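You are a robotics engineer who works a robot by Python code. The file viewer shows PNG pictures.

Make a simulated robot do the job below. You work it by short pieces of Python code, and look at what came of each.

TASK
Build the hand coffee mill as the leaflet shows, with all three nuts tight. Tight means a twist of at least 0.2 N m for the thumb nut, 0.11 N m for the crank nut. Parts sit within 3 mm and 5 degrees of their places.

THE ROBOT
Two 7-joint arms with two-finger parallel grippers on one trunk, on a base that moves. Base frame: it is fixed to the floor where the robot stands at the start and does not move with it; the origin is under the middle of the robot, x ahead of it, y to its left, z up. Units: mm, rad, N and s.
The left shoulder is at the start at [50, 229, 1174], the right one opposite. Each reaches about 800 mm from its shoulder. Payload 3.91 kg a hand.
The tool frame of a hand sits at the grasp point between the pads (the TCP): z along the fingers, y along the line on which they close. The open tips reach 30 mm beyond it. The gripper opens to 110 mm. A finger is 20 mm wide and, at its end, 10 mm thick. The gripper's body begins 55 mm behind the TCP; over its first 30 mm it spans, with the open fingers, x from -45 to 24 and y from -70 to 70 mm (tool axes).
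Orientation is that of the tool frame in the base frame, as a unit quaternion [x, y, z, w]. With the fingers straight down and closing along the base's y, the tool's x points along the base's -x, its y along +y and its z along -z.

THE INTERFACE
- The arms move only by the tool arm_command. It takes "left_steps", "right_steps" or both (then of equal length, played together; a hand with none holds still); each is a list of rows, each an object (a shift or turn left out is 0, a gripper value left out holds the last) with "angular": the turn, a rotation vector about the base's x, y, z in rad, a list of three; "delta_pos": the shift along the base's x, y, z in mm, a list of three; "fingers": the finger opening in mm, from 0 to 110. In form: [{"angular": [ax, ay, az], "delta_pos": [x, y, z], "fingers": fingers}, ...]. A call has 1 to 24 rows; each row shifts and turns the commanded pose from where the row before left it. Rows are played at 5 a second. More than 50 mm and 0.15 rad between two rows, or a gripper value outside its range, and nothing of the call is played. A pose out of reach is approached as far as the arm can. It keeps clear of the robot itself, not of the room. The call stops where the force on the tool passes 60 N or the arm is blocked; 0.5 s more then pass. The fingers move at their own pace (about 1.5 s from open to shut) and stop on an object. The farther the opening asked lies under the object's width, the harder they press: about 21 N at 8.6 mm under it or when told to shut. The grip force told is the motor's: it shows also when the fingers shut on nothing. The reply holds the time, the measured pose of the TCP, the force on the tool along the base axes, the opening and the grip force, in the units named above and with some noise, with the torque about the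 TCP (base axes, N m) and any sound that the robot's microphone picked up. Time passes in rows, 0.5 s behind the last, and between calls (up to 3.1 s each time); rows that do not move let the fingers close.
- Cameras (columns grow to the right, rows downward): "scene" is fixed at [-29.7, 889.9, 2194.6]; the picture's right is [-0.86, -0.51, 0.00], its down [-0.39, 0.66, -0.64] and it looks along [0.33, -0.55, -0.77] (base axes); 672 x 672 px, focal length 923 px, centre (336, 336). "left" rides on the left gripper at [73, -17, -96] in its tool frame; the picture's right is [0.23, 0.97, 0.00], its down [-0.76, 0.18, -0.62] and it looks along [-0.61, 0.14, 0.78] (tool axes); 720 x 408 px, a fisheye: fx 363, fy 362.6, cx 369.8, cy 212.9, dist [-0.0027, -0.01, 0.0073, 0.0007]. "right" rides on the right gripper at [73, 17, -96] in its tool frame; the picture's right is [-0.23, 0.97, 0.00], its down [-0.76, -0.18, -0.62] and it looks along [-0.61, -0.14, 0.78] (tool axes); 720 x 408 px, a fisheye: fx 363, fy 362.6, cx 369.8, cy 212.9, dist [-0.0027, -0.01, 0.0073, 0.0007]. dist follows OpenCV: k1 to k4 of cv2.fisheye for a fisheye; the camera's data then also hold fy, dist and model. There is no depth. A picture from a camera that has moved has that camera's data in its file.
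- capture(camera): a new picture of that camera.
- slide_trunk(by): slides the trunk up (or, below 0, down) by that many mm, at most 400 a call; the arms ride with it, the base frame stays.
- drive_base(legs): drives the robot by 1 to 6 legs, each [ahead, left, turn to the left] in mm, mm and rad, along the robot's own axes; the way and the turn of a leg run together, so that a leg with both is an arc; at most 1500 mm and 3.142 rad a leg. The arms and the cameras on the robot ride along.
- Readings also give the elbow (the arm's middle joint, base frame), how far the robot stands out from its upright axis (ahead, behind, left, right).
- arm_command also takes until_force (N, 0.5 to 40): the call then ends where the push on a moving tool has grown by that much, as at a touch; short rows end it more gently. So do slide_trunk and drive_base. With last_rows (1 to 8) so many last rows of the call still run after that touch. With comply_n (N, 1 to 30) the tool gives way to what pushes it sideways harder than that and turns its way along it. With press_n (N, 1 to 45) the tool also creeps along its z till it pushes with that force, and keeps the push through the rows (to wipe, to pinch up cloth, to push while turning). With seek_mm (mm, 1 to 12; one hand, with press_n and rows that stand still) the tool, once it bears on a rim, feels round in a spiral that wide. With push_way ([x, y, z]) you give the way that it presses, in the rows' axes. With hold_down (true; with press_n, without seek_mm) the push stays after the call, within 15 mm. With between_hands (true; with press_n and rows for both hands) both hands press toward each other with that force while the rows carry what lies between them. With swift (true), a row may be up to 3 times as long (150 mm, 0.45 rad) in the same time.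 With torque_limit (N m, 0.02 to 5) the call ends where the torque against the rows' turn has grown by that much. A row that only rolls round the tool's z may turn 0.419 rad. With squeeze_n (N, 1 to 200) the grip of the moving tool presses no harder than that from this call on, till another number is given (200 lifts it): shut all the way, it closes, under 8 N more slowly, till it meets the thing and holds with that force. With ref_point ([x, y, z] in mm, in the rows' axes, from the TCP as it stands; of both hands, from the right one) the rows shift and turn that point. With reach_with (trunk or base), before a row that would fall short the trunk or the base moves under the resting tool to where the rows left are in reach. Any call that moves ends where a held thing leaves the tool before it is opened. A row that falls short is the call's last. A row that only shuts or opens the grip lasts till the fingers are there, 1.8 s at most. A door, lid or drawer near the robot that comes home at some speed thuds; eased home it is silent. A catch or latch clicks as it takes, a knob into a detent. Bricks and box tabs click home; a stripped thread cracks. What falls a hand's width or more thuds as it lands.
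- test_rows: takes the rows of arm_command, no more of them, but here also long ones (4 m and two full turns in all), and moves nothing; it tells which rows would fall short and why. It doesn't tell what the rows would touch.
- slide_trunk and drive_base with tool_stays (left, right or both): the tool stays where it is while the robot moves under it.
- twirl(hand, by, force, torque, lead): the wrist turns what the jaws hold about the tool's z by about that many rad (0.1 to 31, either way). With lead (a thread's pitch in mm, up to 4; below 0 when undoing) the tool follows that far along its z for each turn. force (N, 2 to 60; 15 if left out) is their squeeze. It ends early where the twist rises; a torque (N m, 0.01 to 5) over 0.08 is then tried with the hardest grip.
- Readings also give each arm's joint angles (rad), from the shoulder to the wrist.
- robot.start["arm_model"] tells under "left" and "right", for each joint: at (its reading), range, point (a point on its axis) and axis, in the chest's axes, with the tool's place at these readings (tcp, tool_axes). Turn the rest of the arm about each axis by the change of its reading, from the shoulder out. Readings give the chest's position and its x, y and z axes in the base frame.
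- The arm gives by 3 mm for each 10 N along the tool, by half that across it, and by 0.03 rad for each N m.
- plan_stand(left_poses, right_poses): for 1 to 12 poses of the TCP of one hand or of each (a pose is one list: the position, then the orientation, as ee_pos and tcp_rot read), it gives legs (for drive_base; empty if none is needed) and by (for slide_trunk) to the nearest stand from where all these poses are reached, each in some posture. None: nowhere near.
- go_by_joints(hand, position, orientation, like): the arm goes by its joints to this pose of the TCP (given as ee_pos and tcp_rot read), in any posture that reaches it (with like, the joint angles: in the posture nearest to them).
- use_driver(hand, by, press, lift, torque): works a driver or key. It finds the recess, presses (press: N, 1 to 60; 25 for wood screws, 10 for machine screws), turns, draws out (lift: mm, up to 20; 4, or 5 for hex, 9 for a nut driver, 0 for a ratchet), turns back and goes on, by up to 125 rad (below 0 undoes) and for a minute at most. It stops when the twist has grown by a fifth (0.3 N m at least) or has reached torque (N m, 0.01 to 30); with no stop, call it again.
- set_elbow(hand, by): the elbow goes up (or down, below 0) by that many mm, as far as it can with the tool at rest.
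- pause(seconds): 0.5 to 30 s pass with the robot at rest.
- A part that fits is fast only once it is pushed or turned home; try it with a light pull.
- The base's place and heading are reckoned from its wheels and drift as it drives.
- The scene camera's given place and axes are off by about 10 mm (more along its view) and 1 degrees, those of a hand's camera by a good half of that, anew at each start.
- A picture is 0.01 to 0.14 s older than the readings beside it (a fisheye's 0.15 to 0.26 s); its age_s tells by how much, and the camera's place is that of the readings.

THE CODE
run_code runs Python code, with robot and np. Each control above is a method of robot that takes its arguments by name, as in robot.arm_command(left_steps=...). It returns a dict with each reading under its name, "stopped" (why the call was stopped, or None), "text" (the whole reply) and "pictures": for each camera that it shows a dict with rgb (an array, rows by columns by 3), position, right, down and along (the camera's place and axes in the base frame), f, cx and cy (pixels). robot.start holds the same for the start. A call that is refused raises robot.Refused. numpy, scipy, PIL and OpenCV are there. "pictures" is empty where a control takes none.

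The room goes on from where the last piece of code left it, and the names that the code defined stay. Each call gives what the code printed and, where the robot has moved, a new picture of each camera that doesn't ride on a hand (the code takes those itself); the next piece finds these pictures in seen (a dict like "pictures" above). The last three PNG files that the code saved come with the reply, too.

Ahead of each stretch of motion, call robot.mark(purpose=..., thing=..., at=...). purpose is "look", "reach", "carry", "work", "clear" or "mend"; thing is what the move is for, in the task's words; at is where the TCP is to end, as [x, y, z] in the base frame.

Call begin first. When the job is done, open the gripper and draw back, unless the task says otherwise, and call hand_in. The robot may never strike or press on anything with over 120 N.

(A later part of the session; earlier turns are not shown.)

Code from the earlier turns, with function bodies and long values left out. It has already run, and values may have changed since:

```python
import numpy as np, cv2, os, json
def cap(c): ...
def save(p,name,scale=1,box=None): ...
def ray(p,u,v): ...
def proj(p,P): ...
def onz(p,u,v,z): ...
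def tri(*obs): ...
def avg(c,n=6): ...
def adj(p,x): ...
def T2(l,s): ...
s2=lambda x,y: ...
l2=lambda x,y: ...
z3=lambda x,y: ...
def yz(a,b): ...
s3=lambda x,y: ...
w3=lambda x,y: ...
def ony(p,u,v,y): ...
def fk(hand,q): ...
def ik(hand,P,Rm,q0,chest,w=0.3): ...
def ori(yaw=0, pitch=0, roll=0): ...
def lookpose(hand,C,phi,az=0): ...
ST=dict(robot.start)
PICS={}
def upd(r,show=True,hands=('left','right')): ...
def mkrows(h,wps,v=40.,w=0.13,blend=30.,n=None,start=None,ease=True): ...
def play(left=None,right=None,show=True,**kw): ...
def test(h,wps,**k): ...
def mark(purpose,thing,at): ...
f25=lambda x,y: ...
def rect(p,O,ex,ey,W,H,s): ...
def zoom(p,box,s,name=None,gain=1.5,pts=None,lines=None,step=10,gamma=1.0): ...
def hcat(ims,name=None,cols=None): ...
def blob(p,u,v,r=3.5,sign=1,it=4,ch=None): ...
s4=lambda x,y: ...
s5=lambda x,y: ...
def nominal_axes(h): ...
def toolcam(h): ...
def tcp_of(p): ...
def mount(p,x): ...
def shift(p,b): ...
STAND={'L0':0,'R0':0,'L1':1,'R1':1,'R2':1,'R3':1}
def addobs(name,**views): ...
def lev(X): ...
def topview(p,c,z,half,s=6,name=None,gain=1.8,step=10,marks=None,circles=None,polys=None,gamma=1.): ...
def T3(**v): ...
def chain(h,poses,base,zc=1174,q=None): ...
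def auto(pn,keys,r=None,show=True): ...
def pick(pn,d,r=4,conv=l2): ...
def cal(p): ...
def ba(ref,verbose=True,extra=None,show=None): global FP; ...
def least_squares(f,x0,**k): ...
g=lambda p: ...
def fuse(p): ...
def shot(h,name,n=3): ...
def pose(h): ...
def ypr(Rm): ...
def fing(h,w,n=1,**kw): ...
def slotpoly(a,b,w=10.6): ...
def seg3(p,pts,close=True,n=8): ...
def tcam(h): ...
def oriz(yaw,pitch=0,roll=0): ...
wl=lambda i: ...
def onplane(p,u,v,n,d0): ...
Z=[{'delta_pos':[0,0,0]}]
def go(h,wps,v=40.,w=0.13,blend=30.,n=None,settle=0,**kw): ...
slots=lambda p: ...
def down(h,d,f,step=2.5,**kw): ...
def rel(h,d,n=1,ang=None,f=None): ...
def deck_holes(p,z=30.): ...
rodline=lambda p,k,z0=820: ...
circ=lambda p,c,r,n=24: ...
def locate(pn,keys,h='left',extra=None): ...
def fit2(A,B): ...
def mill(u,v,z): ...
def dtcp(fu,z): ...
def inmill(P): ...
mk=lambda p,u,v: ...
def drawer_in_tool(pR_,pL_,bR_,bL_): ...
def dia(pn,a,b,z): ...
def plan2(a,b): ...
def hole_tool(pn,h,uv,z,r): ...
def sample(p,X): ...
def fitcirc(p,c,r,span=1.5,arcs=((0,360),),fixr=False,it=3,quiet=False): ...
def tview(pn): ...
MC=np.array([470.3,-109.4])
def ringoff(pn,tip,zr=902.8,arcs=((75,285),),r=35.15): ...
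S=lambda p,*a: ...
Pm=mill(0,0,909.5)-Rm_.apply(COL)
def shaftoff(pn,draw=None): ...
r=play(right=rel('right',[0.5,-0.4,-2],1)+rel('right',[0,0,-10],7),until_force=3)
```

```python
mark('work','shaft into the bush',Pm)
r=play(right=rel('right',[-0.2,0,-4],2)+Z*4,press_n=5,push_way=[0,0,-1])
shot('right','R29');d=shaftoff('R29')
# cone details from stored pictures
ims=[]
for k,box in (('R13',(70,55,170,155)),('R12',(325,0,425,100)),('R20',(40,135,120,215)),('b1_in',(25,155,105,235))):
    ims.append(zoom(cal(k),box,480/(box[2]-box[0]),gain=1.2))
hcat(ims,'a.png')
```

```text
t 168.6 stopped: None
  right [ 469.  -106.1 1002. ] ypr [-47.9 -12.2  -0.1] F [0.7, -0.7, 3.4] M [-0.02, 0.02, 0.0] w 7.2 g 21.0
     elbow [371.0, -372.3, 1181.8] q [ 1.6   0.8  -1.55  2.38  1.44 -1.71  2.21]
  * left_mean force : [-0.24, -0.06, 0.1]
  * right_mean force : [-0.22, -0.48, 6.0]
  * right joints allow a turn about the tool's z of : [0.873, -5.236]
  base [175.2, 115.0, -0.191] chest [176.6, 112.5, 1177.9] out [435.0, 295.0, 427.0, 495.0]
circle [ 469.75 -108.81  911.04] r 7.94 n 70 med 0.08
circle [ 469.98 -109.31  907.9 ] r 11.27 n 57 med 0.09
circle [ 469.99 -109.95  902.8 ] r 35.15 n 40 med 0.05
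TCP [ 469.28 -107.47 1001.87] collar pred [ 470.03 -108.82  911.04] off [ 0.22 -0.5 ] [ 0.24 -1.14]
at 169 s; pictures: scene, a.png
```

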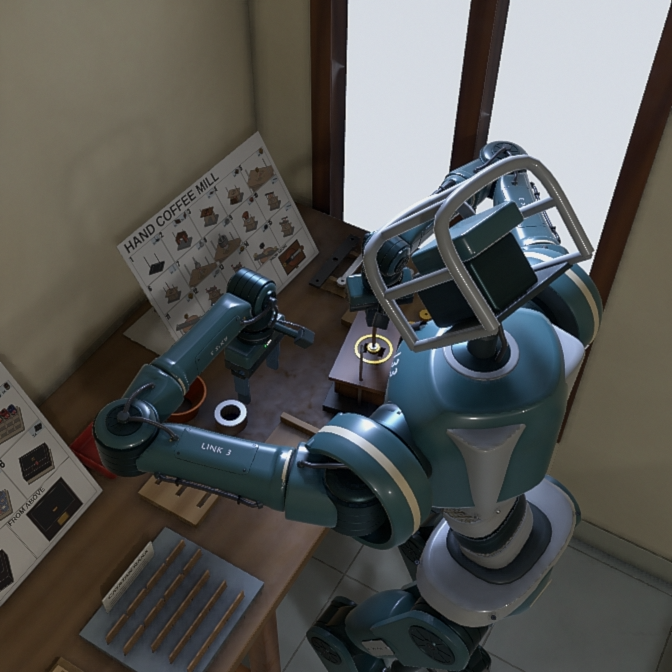

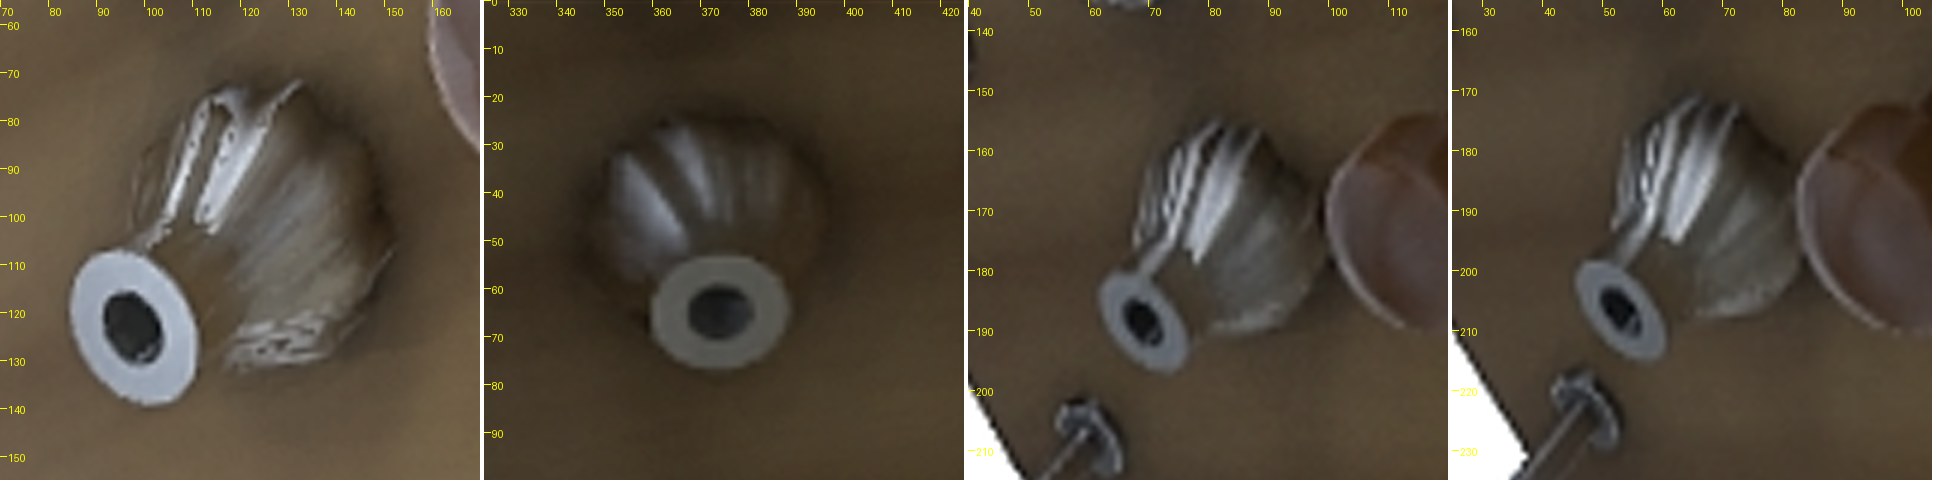

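```python
T0,R0=pose('right')
CN=np.array([530.4,-379.6,845.5]);Rc=ori(-48,12,0)
Pc=CN+[0,0,-8]-Rc.apply([0,0,30]);print(Pc)
mark('clear','shaft',T0+[10,-10,45])
play(right=[{'fingers':24.}],show=False)
mark('reach','cone burr',Pc)
wps=[(T0+[5,-5,30],None,30),([525,-165,1055],Rc,34),([540,-300,985],Rc,34),(Pc+[0,0,60],Rc,34),(Pc+[0,0,30],Rc,34)]
go('right',wps,settle=2)
shot('right','R30');p=cal('R30')
c,r_=fitcirc(p,CN,9.35,span=2.5)
zoom(p,(200,0,560,280),4,name='a.png',gain=1.2,lines=[circ(p,c,r_),circ(p,c-[0,0,10],r_),circ(p,[c[0],c[1],816.8],16.5)])
print(PICS['R30']['T'])
```

```text
[ 526.23 -374.96  866.84]
t 171.9 stopped: None
  right [ 527.1 -374.3  894.7] ypr [-47.9 -11.7   0. ] F [0.5, 0.3, -1.0] M [-0.02, 0.0, -0.02] w 34.0 g 0.1
     elbow [222.1, -430.6, 1156.4] q [ 1.35  1.31 -1.62  1.84  1.24 -1.26  1.24]
  * left_mean force : [-0.46, 0.4, 0.13]
  * right_mean force : [0.13, -0.33, -0.41]
  * right joints allow a turn about the tool's z of : [1.745, -4.189]
  base [175.2, 115.0, -0.191] chest [176.7, 112.4, 1178.9] out [481.0, 295.0, 427.0, 584.0]
circle [ 529.33 -379.4   845.5 ] r 9.15 n 90 med 0.05
[ 527.55 -374.82  895.34]
at 172 s; pictures: scene, a.png
```

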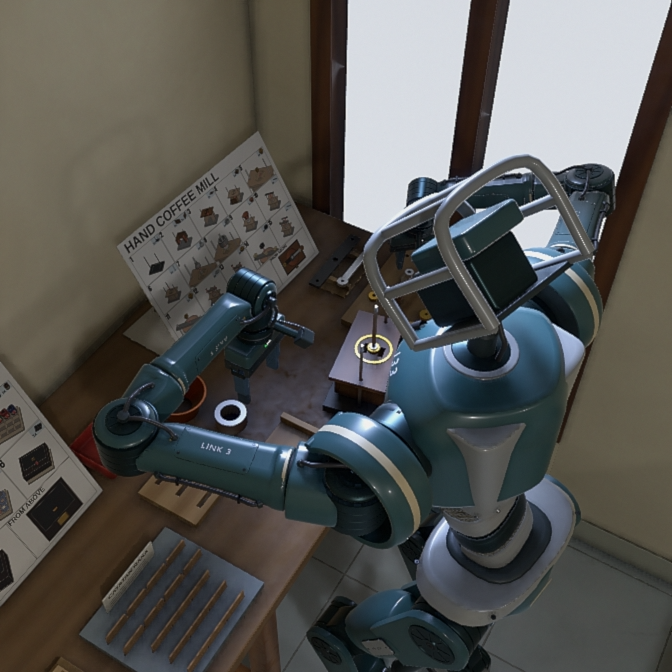

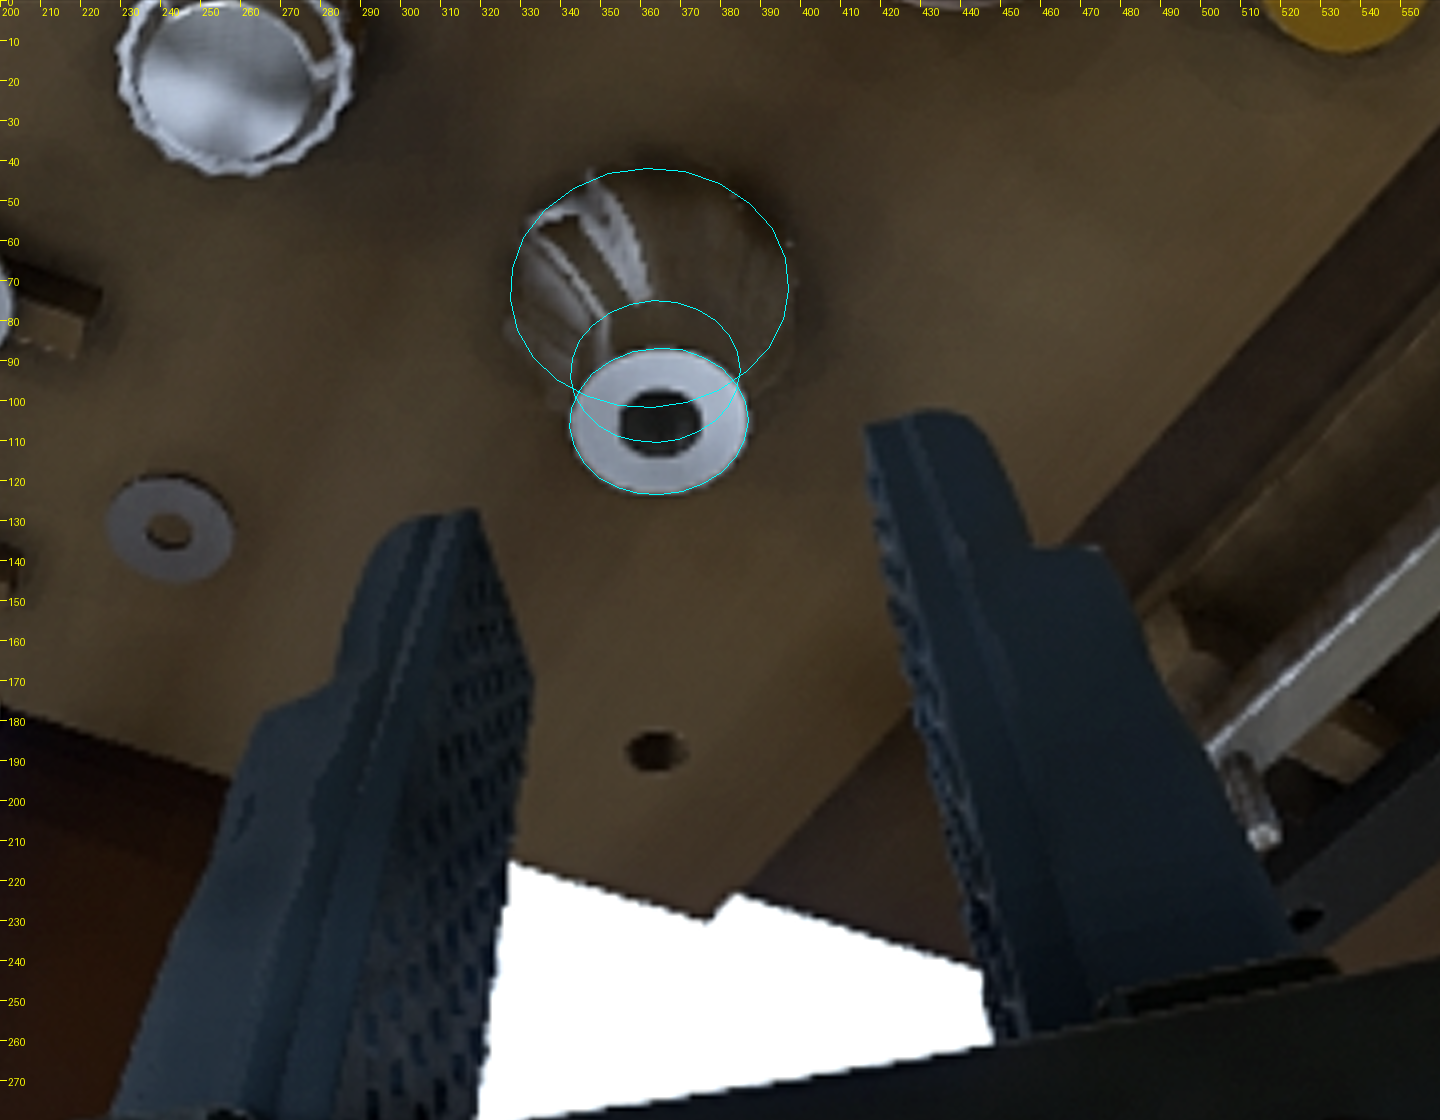

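```python
obs={}
for k in ['R30','R13','R12']:
    p=cal(k);cc,rr=fitcirc(p,CN,9.2,span=2.5);obs[k]=tuple(proj(p,cc))
X=T3(**obs);print(X)
X=X[0] if isinstance(X,tuple) else X
c,r_=fitcirc(cal('R30'),X,9.1)
Pc=c+[0,0,-8.5]-Rc.apply([0,0,30]);T0,R0=pose('right');print(Pc,Pc-T0)
```

```text
circle [ 529.33 -379.4   845.5 ] r 9.15 n 90 med 0.05
circle [ 530.44 -379.57  845.5 ] r 9.07 n 90 med 0.06
circle [ 530.5  -379.42  845.5 ] r 9.10 n 90 med 0.08
(array([ 530. , -379.4,  845.6]), [0.7, 0.4, 0.3])
circle [ 529.3  -379.34  845.6 ] r 9.14 n 90 med 0.05
[ 525.12 -374.7   866.44] [ -2.43   0.11 -28.89]
at 172 s; pictures: none, as the robot has not moved
```

```python
play(right=rel('right',[-1.3,0,-27.5],3,f=28)+Z)
T0,R0=pose('right');d=Pc-T0;print(d)
d=np.clip(d,-2,2)*0.7
play(right=rel('right',d,1)+[{'fingers':0.}]+Z)
shot('right','R31');p=cal('R31');print(PICS['R31']['T'])
c,r_=fitcirc(p,[529.3,-379.4,845.6],4.2,span=2)
c2,r2=fitcirc(p,c,9.14,arcs=((80,190),(260,370)),fixr=True)
zoom(p,(280,40,460,220),5,name='a.png',gain=1.2,lines=[circ(p,c,r_),circ(p,c2,r2),circ(p,c-[0,0,10],9.1),circ(p,[c[0],c[1],816.8],16.5)])
```

```text
t 172.9 stopped: None
  right [ 527.  -375.3  869.6] ypr [-47.9 -11.7   0. ] F [0.2, -0.4, -0.4] M [-0.02, -0.02, 0.0] w 28.0 g 0.1
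     elbow [227.9, -427.7, 1146.9] q [ 1.29  1.28 -1.64  1.81  1.21 -1.2   1.26]
  * right joints allow a turn about the tool's z of : [1.745, -4.189]
  base [175.2, 115.0, -0.191] chest [176.8, 112.4, 1178.9] out [480.0, 295.0, 427.0, 582.0]
[-1.97  0.97 -2.69]
t 173.8 stopped: None
  right [ 524.4 -374.3  869. ] ypr [-47.9 -11.7   0. ] F [1.3, 0.9, -0.7] M [-0.02, 0.0, 0.01] w 17.1 g 21.2
     elbow [228.5, -425.3, 1148.4] q [ 1.29  1.29 -1.64  1.81  1.2  -1.2   1.27]
  * left_mean force : [-0.25, -0.31, -0.22]
  * right_mean force : [0.16, 0.21, 0.33]
  * right joints allow a turn about the tool's z of : [1.745, -4.189]
  base [175.2, 115.0, -0.191] chest [176.8, 112.4, 1178.9] out [478.0, 295.0, 427.0, 582.0]
[ 524.86 -374.75  868.44]
circle [ 529.92 -380.42  845.6 ] r 4.26 n 90 med 0.09
circle [ 529.92 -380.39  845.6 ] r 9.14 n 56 med 0.05
at 174 s; pictures: scene, a.png
```

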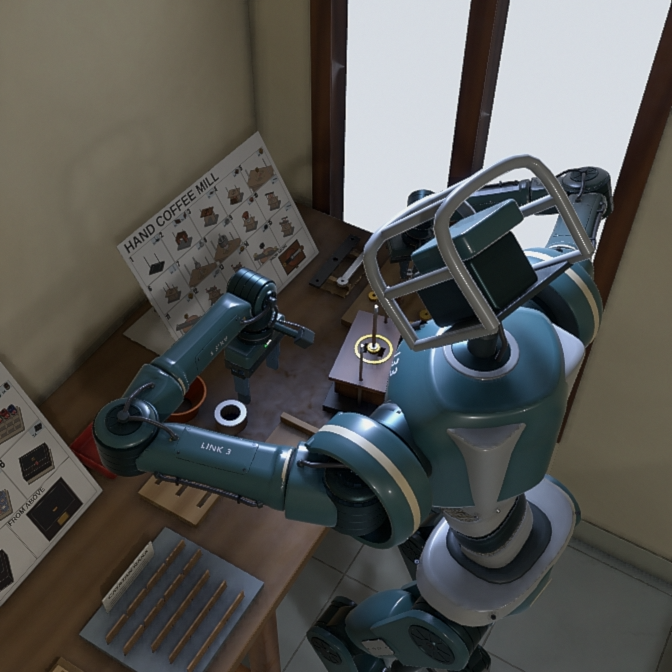

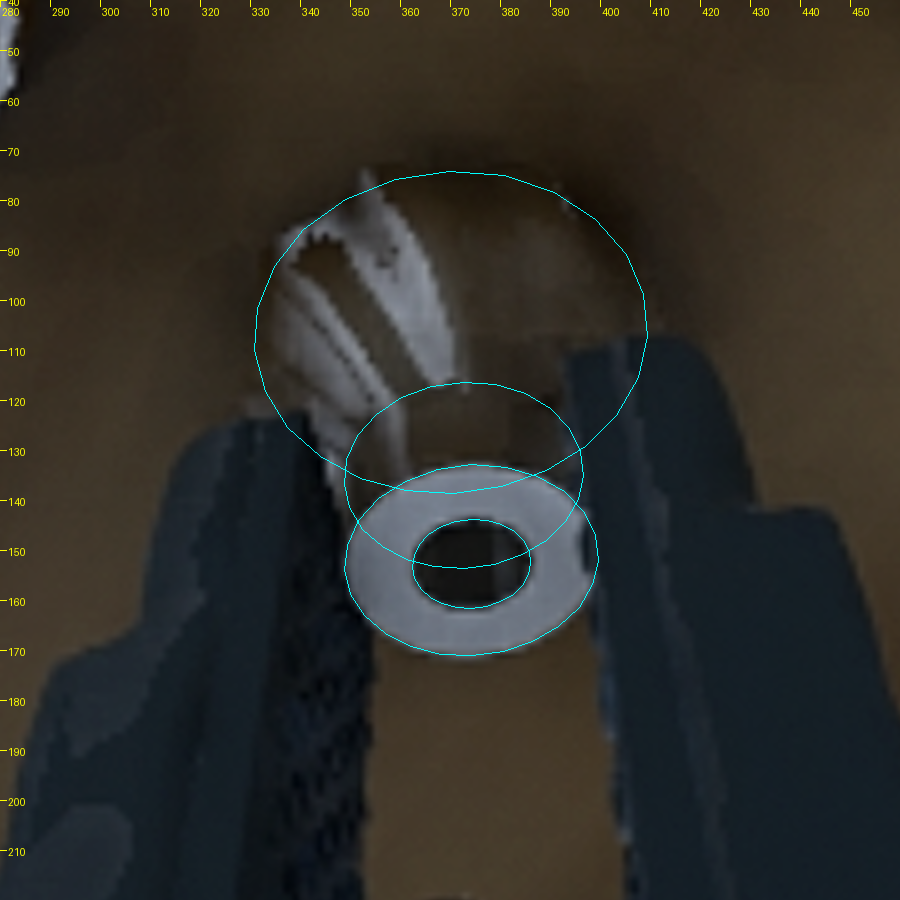

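```python
P31=PICS['R31'];COT=P31['R'].inv().apply(c-P31['T']);AX=P31['R'].inv().apply([0,0,1]);Rc=P31['R'];print(COT,AX)
Pm=np.array([470.2,-109.7,1017+28.8])-Rc.apply(COT);print(Pm)
T0,_=pose('right')
wps=[(T0+[0,0,60],None,None),([530,-300,1060],None,None),([490,-150,1096],None,None),(Pm+[0,0,26],None,None),(Pm+[0,0,16],None,None)]
r=test('right',wps)
if 'every row' in r['text']:
    mark('carry','cone burr',Pm-[0,0,104])
    go('right',wps,settle=2)
    shot('right','R32');p=cal('R32');save(p,'a.png',2)
```

```text
[-2.8  -0.03 23.91] [-0.2  -0.   -0.98]
[ 465.13 -104.03 1068.64]
every row is in reach
t 176.7 stopped: None
  right [ 465.1 -103.6 1084.3] ypr [-47.9 -11.8   0.1] F [-0.1, -0.5, -0.8] M [0.02, -0.01, -0.01] w 17.1 g 21.1
     elbow [363.6, -365.4, 1240.9] q [ 1.84  0.78 -1.48  2.33  1.74 -1.76  2.19]
  * left_mean force : [-0.5, 0.12, -0.23]
  * right_mean force : [0.35, -0.07, -1.35]
  * right joints allow a turn about the tool's z of : [0.873, -5.236]
  base [175.2, 115.0, -0.191] chest [176.6, 113.2, 1178.2] out [435.0, 295.0, 427.0, 494.0]
at 177 s; pictures: scene, a.png
```

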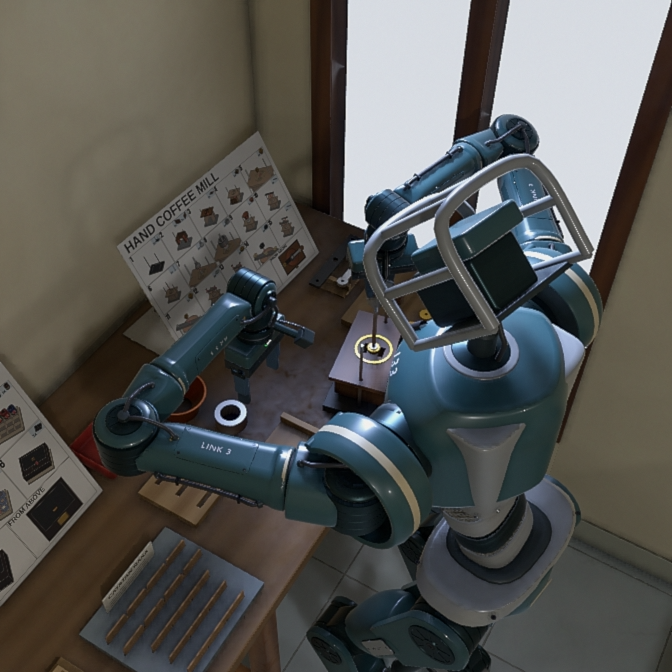

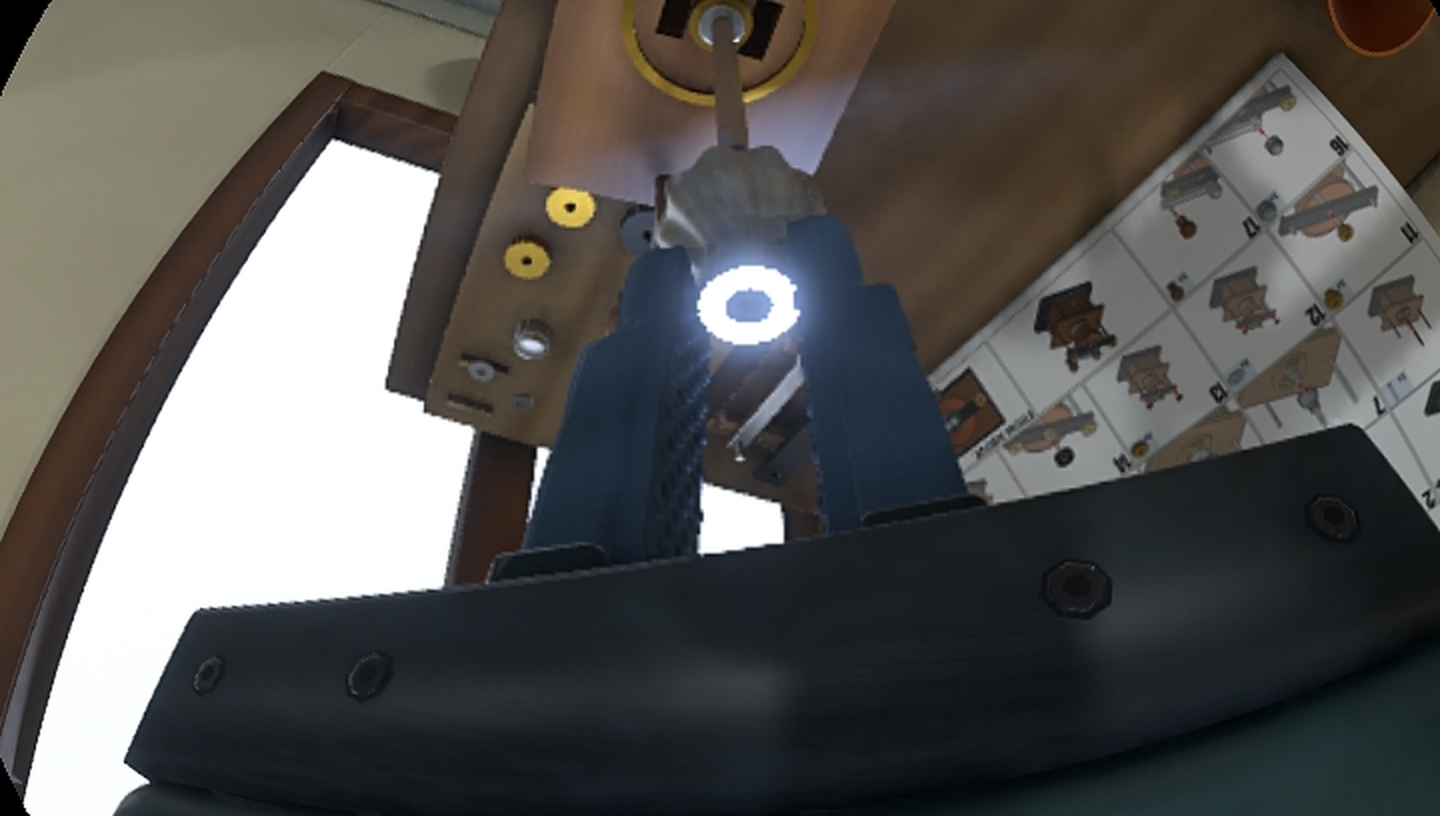

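```python
def coneoff(pn,draw=None):
    P_=PICS[pn];p=cal(P_)
    B=P_['T']+P_['R'].apply(COT)
    c,r_=fitcirc(p,B,4.26,span=1.5)
    cb,rb=fitcirc(p,[MC[0],MC[1],907.9],11.1,arcs=((10,255),),span=2.5)
    cc,rc=fitcirc(p,[cb[0],cb[1],911],8.05,arcs=((10,255),),span=1.2)
    cr,rr=fitcirc(p,[MC[0],MC[1],902.8],35.15,arcs=((-120,-75),(-20,50),(215,240)),span=2.5,fixr=True)
    print('TCP',P_['T'],'pred',B,'off',(cb-c)[:2],(cc-c)[:2],(cr-c)[:2])
    if draw: zoom(p,(310,0,420,180),6,name=draw,gain=1.5,lines=[circ(p,c,4.26),circ(p,cb,rb),circ(p,cc,rc),circ(p,cr,35.15,60)]+[circ(p,[cc[0],cc[1],z],4) for z in (930,950,970,990,1017)])
    return cc-c
coneoff('R32','a.png')
sc=shot('scene','S12');zoom(sc,(350,270,400,365),10,name='c.png')
```

```text
circle [ 470.96 -109.74 1061.31] r 4.09 n 90 med 0.11
circle [ 470.39 -109.8   907.9 ] r 11.43 n 62 med 0.16
circle [ 470.09 -109.17  911.  ] r 8.18 n 62 med 0.10
circle [ 469.79 -110.02  902.8 ] r 35.15 n 37 med 0.11
TCP [ 466.01 -104.1  1084.14] pred [ 471.12 -109.77 1061.31] off [-0.57 -0.06] [-0.87  0.57] [-1.17 -0.28]
at 177 s; pictures: a.png, c.png
```

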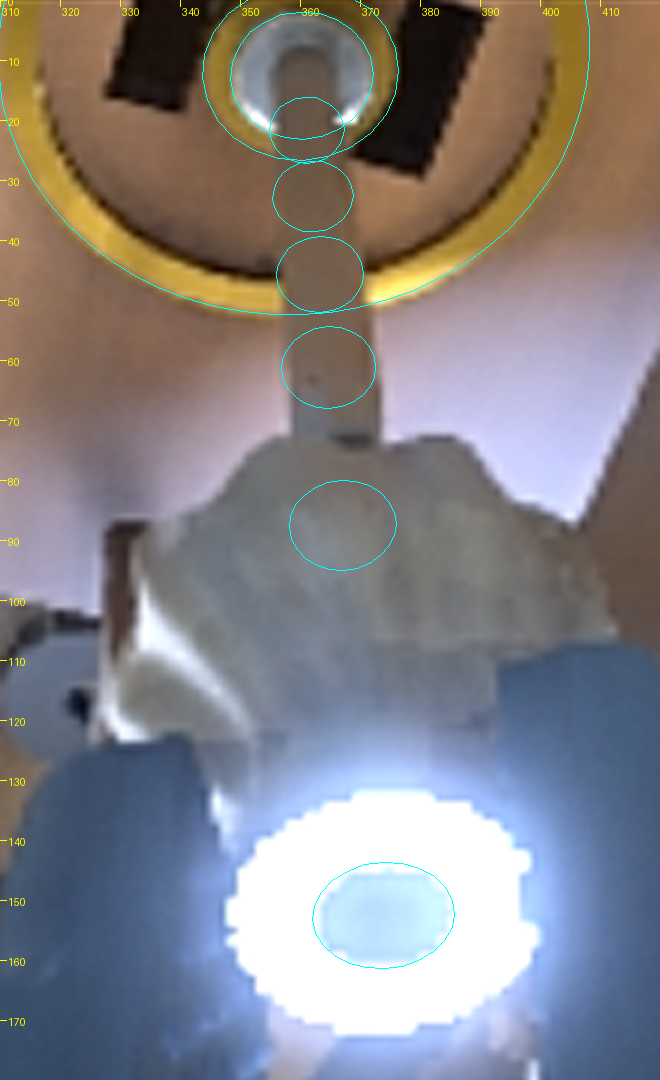

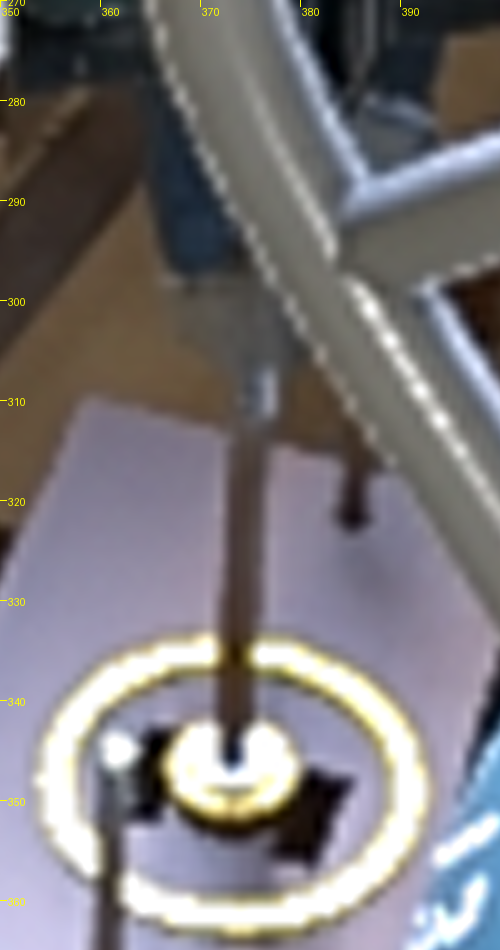

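```python
r=play(right=rel('right',[-0.3,0.3,-10],2)+rel('right',[0,0,-34],14),until_force=2.5)
if r['stopped']: upd(robot.pause(seconds=0.5),False)
shot('right','R33');coneoff('R33','a.png')
```

```text
t 180.4 stopped: None
  right [ 463.8 -103.1 1041.3] ypr [-47.9 -11.8   0.1] F [-1.0, 0.8, -1.4] M [0.01, 0.07, 0.01] w 17.1 g 21.6
     elbow [367.3, -366.0, 1216.8] q [ 1.75  0.79 -1.54  2.38  1.6  -1.71  2.22]
  * right joints allow a turn about the tool's z of : [0.698, -5.236]
  base [175.2, 115.0, -0.191] chest [176.7, 113.2, 1178.2] out [435.0, 295.0, 427.0, 494.0]
circle [ 470.02 -109.45 1019.38] r 4.06 n 90 med 0.10
circle [ 470.74 -109.73  907.9 ] r 11.32 n 62 med 0.07
circle [ 470.89 -109.31  911.  ] r 8.26 n 62 med 0.08
circle [ 470.88 -110.41  902.8 ] r 35.15 n 37 med 0.08
TCP [ 465.03 -103.79 1042.21] pred [ 470.17 -109.44 1019.38] off [ 0.72 -0.28] [0.87 0.14] [ 0.85 -0.96]
at 180 s; pictures: scene, a.png
```

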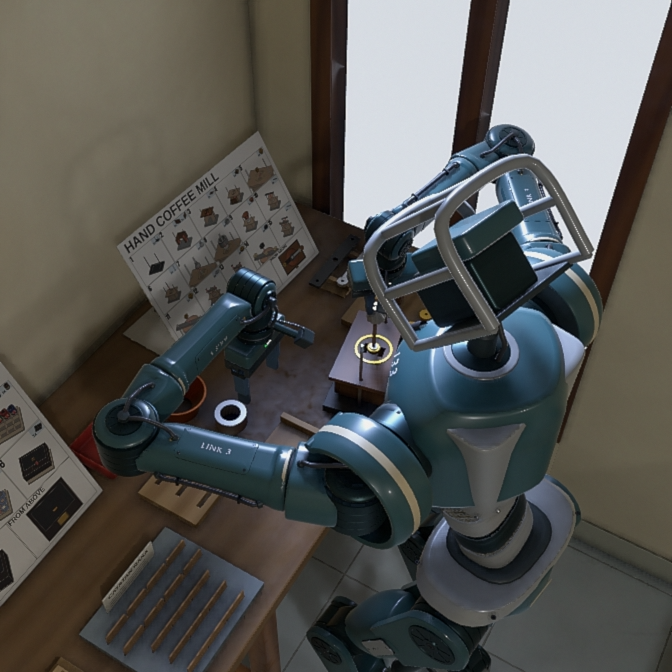

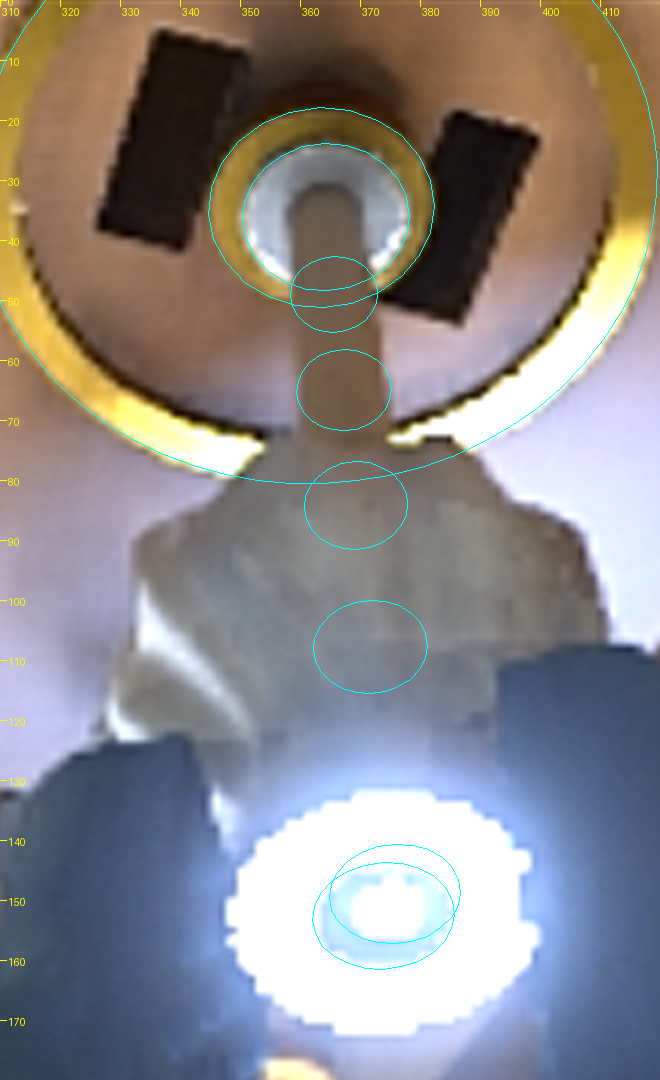

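```python
r=play(right=rel('right',[0.5,-0.2,-70],14)+rel('right',[0,0,-12],8),until_force=3.5)
upd(robot.pause(seconds=0.5),False)
shot('right','R34');print(PICS['R34']['T'],ST['right_mean force']);save(PICS['R34'],'a.png',2)
```

```text
t 185.0 stopped: stopped in row 20 (right hand): the force on the tool changed by as much as was asked; the commanded pose now lies on the row's line, as far along as the tool got
  right [ 463.9 -103.4  963.9] ypr [-47.9 -11.8   0.1] F [0.6, -0.3, 0.8] M [-0.02, 0.06, 0.01] w 17.1 g 20.8
     elbow [371.1, -368.3, 1179.3] q [ 1.6   0.78 -1.71  2.39  1.34 -1.61  2.26]
  * right joints allow a turn about the tool's z of : [0.698, -5.236]
  * stopped in row 20 (right hand) : the force on the tool changed by as much as was asked; the commanded pose now lies on the row's line, as far along as the tool got
  base [175.2, 115.0, -0.191] chest [177.1, 113.0, 1177.2] out [435.0, 295.0, 427.0, 496.0]
[ 463.63 -103.77  964.46] [-0.72, 0.45, -0.19]
at 185 s; pictures: scene, a.png
```

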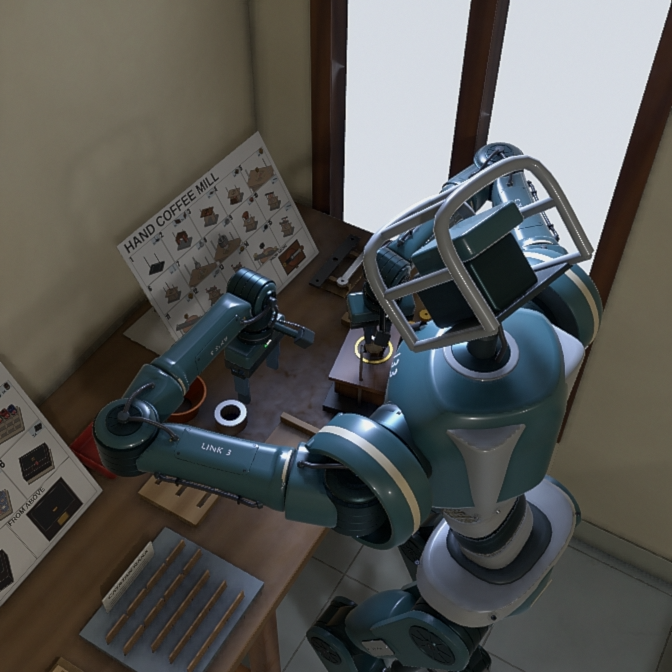

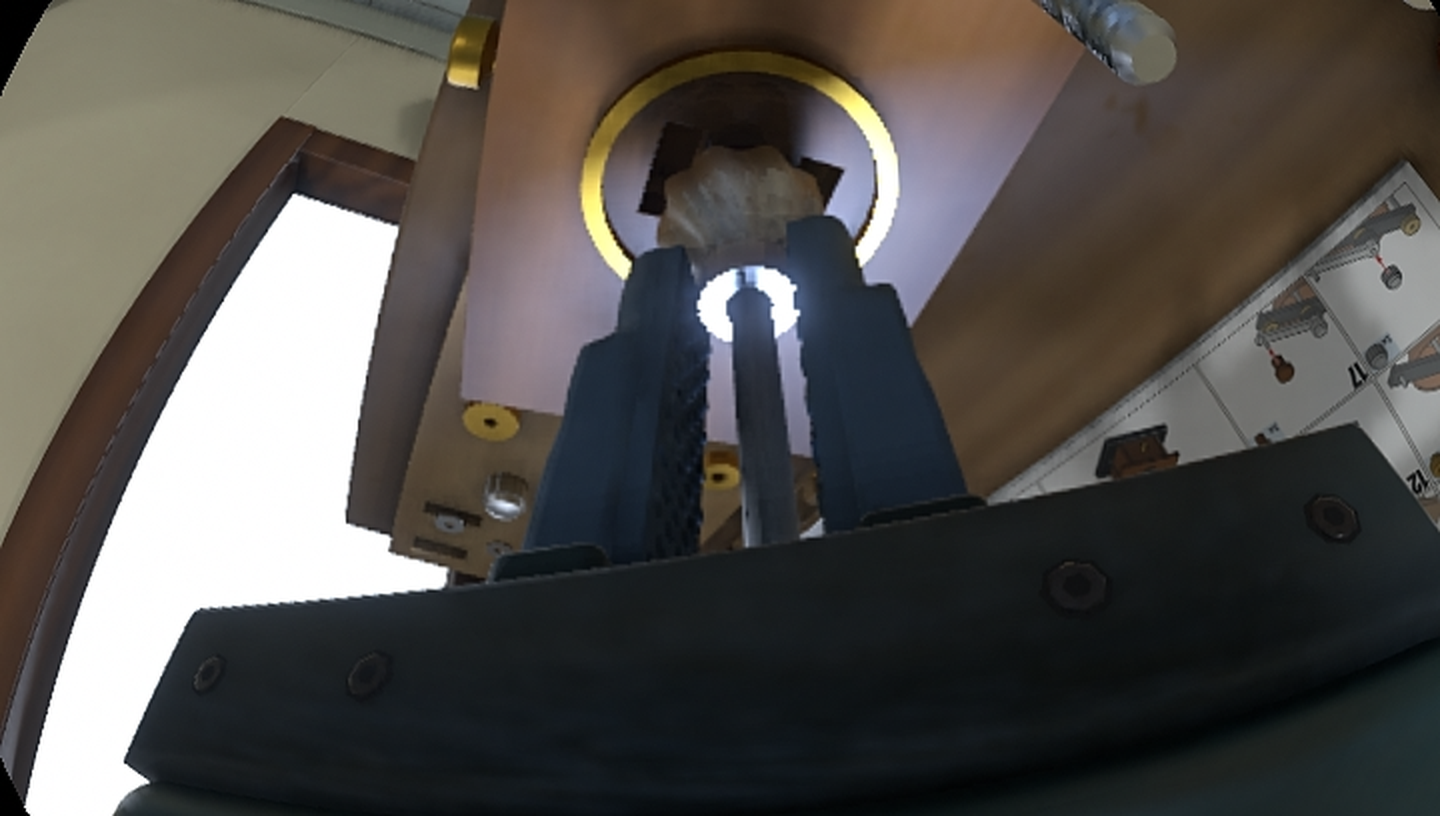

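```python
shot('left','L40');save(PICS['L40'],'a.png',2);print(PICS['L40']['T'],ypr(PICS['L40']['R']))
for k in PICS:
    if k[0]=='L':
        p=cal(k);uv=proj(p,np.array([[650,106,827.],[751,128,843.]]))
        d=np.linalg.norm(np.array(p['position'])-[700,115,830])
        ok=[(0<u<720 and 0<v<290) for u,v in uv]
        if any(ok): print(k,STAND.get(k),np.array(p['position']).round(),uv.round().tolist(),round(d))
```

```text
[ 572.12  115.17 1006.3 ] [0.19 0.02 0.21]
L0 0 [ 395.   38. 1163.] [[371.0, 207.0], [370.0, 275.0]] 459
L1 1 [ 495.  190. 1164.] [[249.0, 105.0], [259.0, 196.0]] 399
L2 1.5 [ 468.   66. 1164.] [[401.0, 145.0], [416.0, 227.0]] 410
L5 2 [ 537. -152. 1013.] [[173.0, 282.0], [84.0, 286.0]] 362
L9 2 [ 320. -157.  963.] [[541.0, 241.0], [510.0, 273.0]] 485
L10 2 [ 325. -152.  942.] [[542.0, 256.0], [510.0, 286.0]] 474
L13 2 [319. -41. 961.] [[450.0, 227.0], [433.0, 265.0]] 432
L14 2 [ 528.   35. 1010.] [[131.0, 72.0], [13.0, 107.0]] 262
L15 2 [528.  30. 960.] [[82.0, 115.0], [-34.0, 150.0]] 231
L16 2 [528.  32. 960.] [[81.0, 112.0], [-35.0, 148.0]] 231
L17 2 [530.  32. 974.] [[99.0, 101.0], [-19.0, 137.0]] 238
L18 2 [ 398.  -60. 1139.] [[452.0, 233.0], [440.0, 298.0]] 466
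L19 2 [ 396. -100. 1132.] [[481.0, 243.0], [466.0, 305.0]] 480
L20 2 [ 397. -101. 1130.] [[483.0, 244.0], [468.0, 306.0]] 478
L21 2 [ 398. -100. 1124.] [[484.0, 246.0], [468.0, 308.0]] 473
L22 2 [ 399. -100. 1121.] [[485.0, 248.0], [470.0, 311.0]] 470
L23 2 [ 399. -100. 1115.] [[488.0, 252.0], [471.0, 314.0]] 468
L24 2 [ 399.  -96. 1115.] [[489.0, 255.0], [472.0, 318.0]] 465
L25 2 [ 399. -101. 1116.] [[486.0, 251.0], [470.0, 313.0]] 468
L26 2 [ 398. -100. 1116.] [[485.0, 251.0], [469.0, 314.0]] 468
L27 2 [ 396. -101. 1115.] [[484.0, 252.0], [468.0, 314.0]] 469
L28 2 [ 398.  -99. 1103.] [[488.0, 257.0], [471.0, 319.0]] 460
L38 2 [ 399.   80. 1102.] [[349.0, 236.0], [356.0, 308.0]] 407
L39 3 [ 503.   97. 1102.] [[334.0, 142.0], [337.0, 243.0]] 336
L40 3 [ 503.   97. 1102.] [[334.0, 142.0], [336.0, 243.0]] 336
at 185 s; pictures: a.png
```

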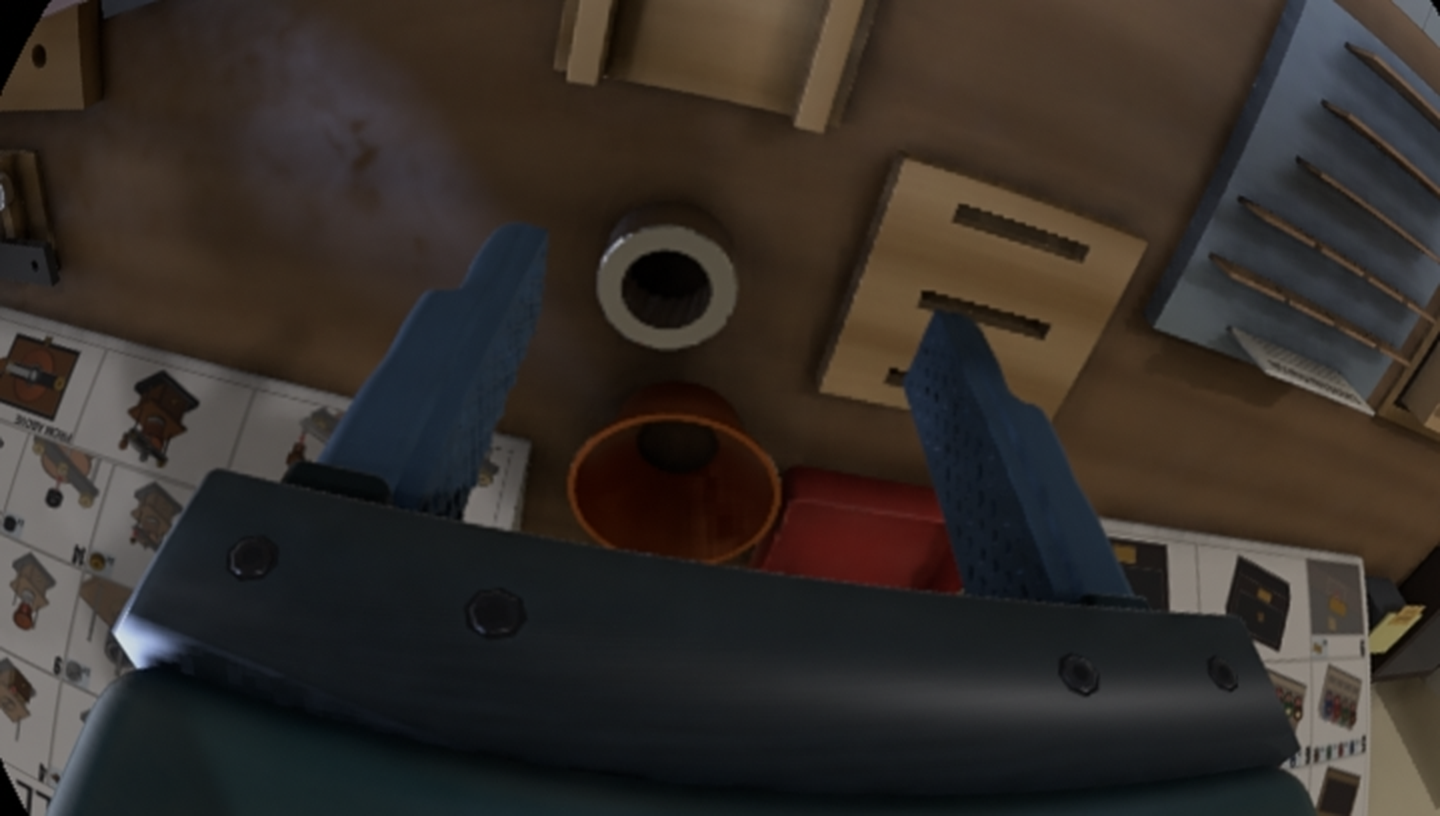

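```python
for z in (825,830,835):
    for k in ['L40','L14','L15','L2']:
        print(k,z,end=' ');fitcirc(cal(k),onz(cal(k),*proj(cal(k),[650,106,827]),z),30,span=4,arcs=((-80,80),) if 0 else ((0,360),))
ims=[]
for k,box in (('L40',(275,90,400,290)),('L14',(0,20,180,180)),('L2',(365,105,465,270))):
    p=cal(k)
    ims.append(zoom(p,box,800/(box[3]-box[1]),gain=2.2,lines=[circ(p,[650,106,827],30),circ(p,[650,106,799],30),circ(p,[751,128,843],53),circ(p,[751,128,799],33)]))
hcat(ims,'a.png')
```

```text
L40 825 circle [653.41 105.66 825.  ] r 30.70 n 90 med 0.17
L14 825 circle [652.53 106.83 825.  ] r 30.57 n 90 med 0.11
L15 825 circle [654.27 107.28 825.  ] r 31.17 n 90 med 0.11
L2 825 circle [653.02 105.07 825.  ] r 30.93 n 90 med 0.26
L40 830 circle [650.7  105.49 830.  ] r 30.14 n 90 med 0.18
L14 830 circle [649.17 104.88 830.  ] r 29.74 n 90 med 0.11
L15 830 circle [649.66 104.46 830.  ] r 30.06 n 90 med 0.14
L2 830 circle [650.32 104.49 830.  ] r 30.48 n 90 med 0.25
L40 835 circle [647.98 105.33 835.  ] r 29.60 n 90 med 0.17
L14 835 circle [645.81 102.93 835.  ] r 28.92 n 90 med 0.11
L15 835 circle [645.12 101.69 835.  ] r 28.99 n 90 med 0.15
L2 835 circle [647.6  103.93 835.  ] r 30.08 n 90 med 0.24
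at 185 s; pictures: none, as the robot has not moved
```

```python
for z in (838,843,848):
    for k,arcs in [('L40',((50,310),)),('L2',((0,360),)),('L1',((0,360),)),('L14',((130,310),))]:
        print(k,z,end=' ');fitcirc(cal(k),onz(cal(k),*proj(cal(k),[751,128,843]),z),53,span=4,arcs=arcs)
ims=[]
for k,box in (('L40',(275,90,400,290)),('L14',(0,20,180,180)),('L2',(365,105,465,270))):
    p=cal(k)
    ims.append(zoom(p,box,720/(box[3]-box[1]),gain=2.2,lines=[circ(p,[650.5,105,829],30),circ(p,[650.5,105,799],30),circ(p,[751,128,843],53),circ(p,[751,128,799],33)]))
hcat(ims,'b.png')
```

```text
L40 838 circle [762.47 131.99 838.  ] r 53.28 n 65 med 0.36
L2 838 circle [761.05 131.57 838.  ] r 53.00 n 90 med 0.52
L1 838 circle [759.5  127.86 838.  ] r 53.01 n 90 med 0.61
L14 838 circle [765.13 134.16 838.  ] r 55.19 n 38 med 0.09
L40 843 circle [755.23 130.37 843.  ] r 52.12 n 65 med 0.45
L2 843 circle [756.51 130.58 843.  ] r 52.17 n 90 med 0.46
L1 843 circle [755.35 128.92 843.  ] r 52.18 n 90 med 0.51
L14 843 circle [743.5  123.43 843.  ] r 47.02 n 41 med 0.79
L40 848 circle [751.83 130.35 848.  ] r 51.06 n 65 med 0.34
L2 848 circle [752.01 129.76 848.  ] r 51.25 n 90 med 0.51
L1 848 circle [751.98 129.88 848.  ] r 51.30 n 90 med 0.54
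L14 848 circle [737.46 121.76 848.  ] r 45.53 n 41 med 0.66
at 185 s; pictures: none, as the robot has not moved
```

```python
for i,(k,box) in enumerate((('L40',(275,90,400,290)),('L14',(0,20,180,180)),('L2',(365,105,465,270)))):
    p=cal(k)
    zoom(p,box,720/(box[3]-box[1]),name='q%d.png'%i,gain=2.2,lines=[circ(p,[650.5,105,829],30),circ(p,[650.5,105,799],30),circ(p,[752,130,848],52),circ(p,[752,130,799],33)])
```

```text
at 185 s; pictures: q0.png, q1.png, q2.png
```

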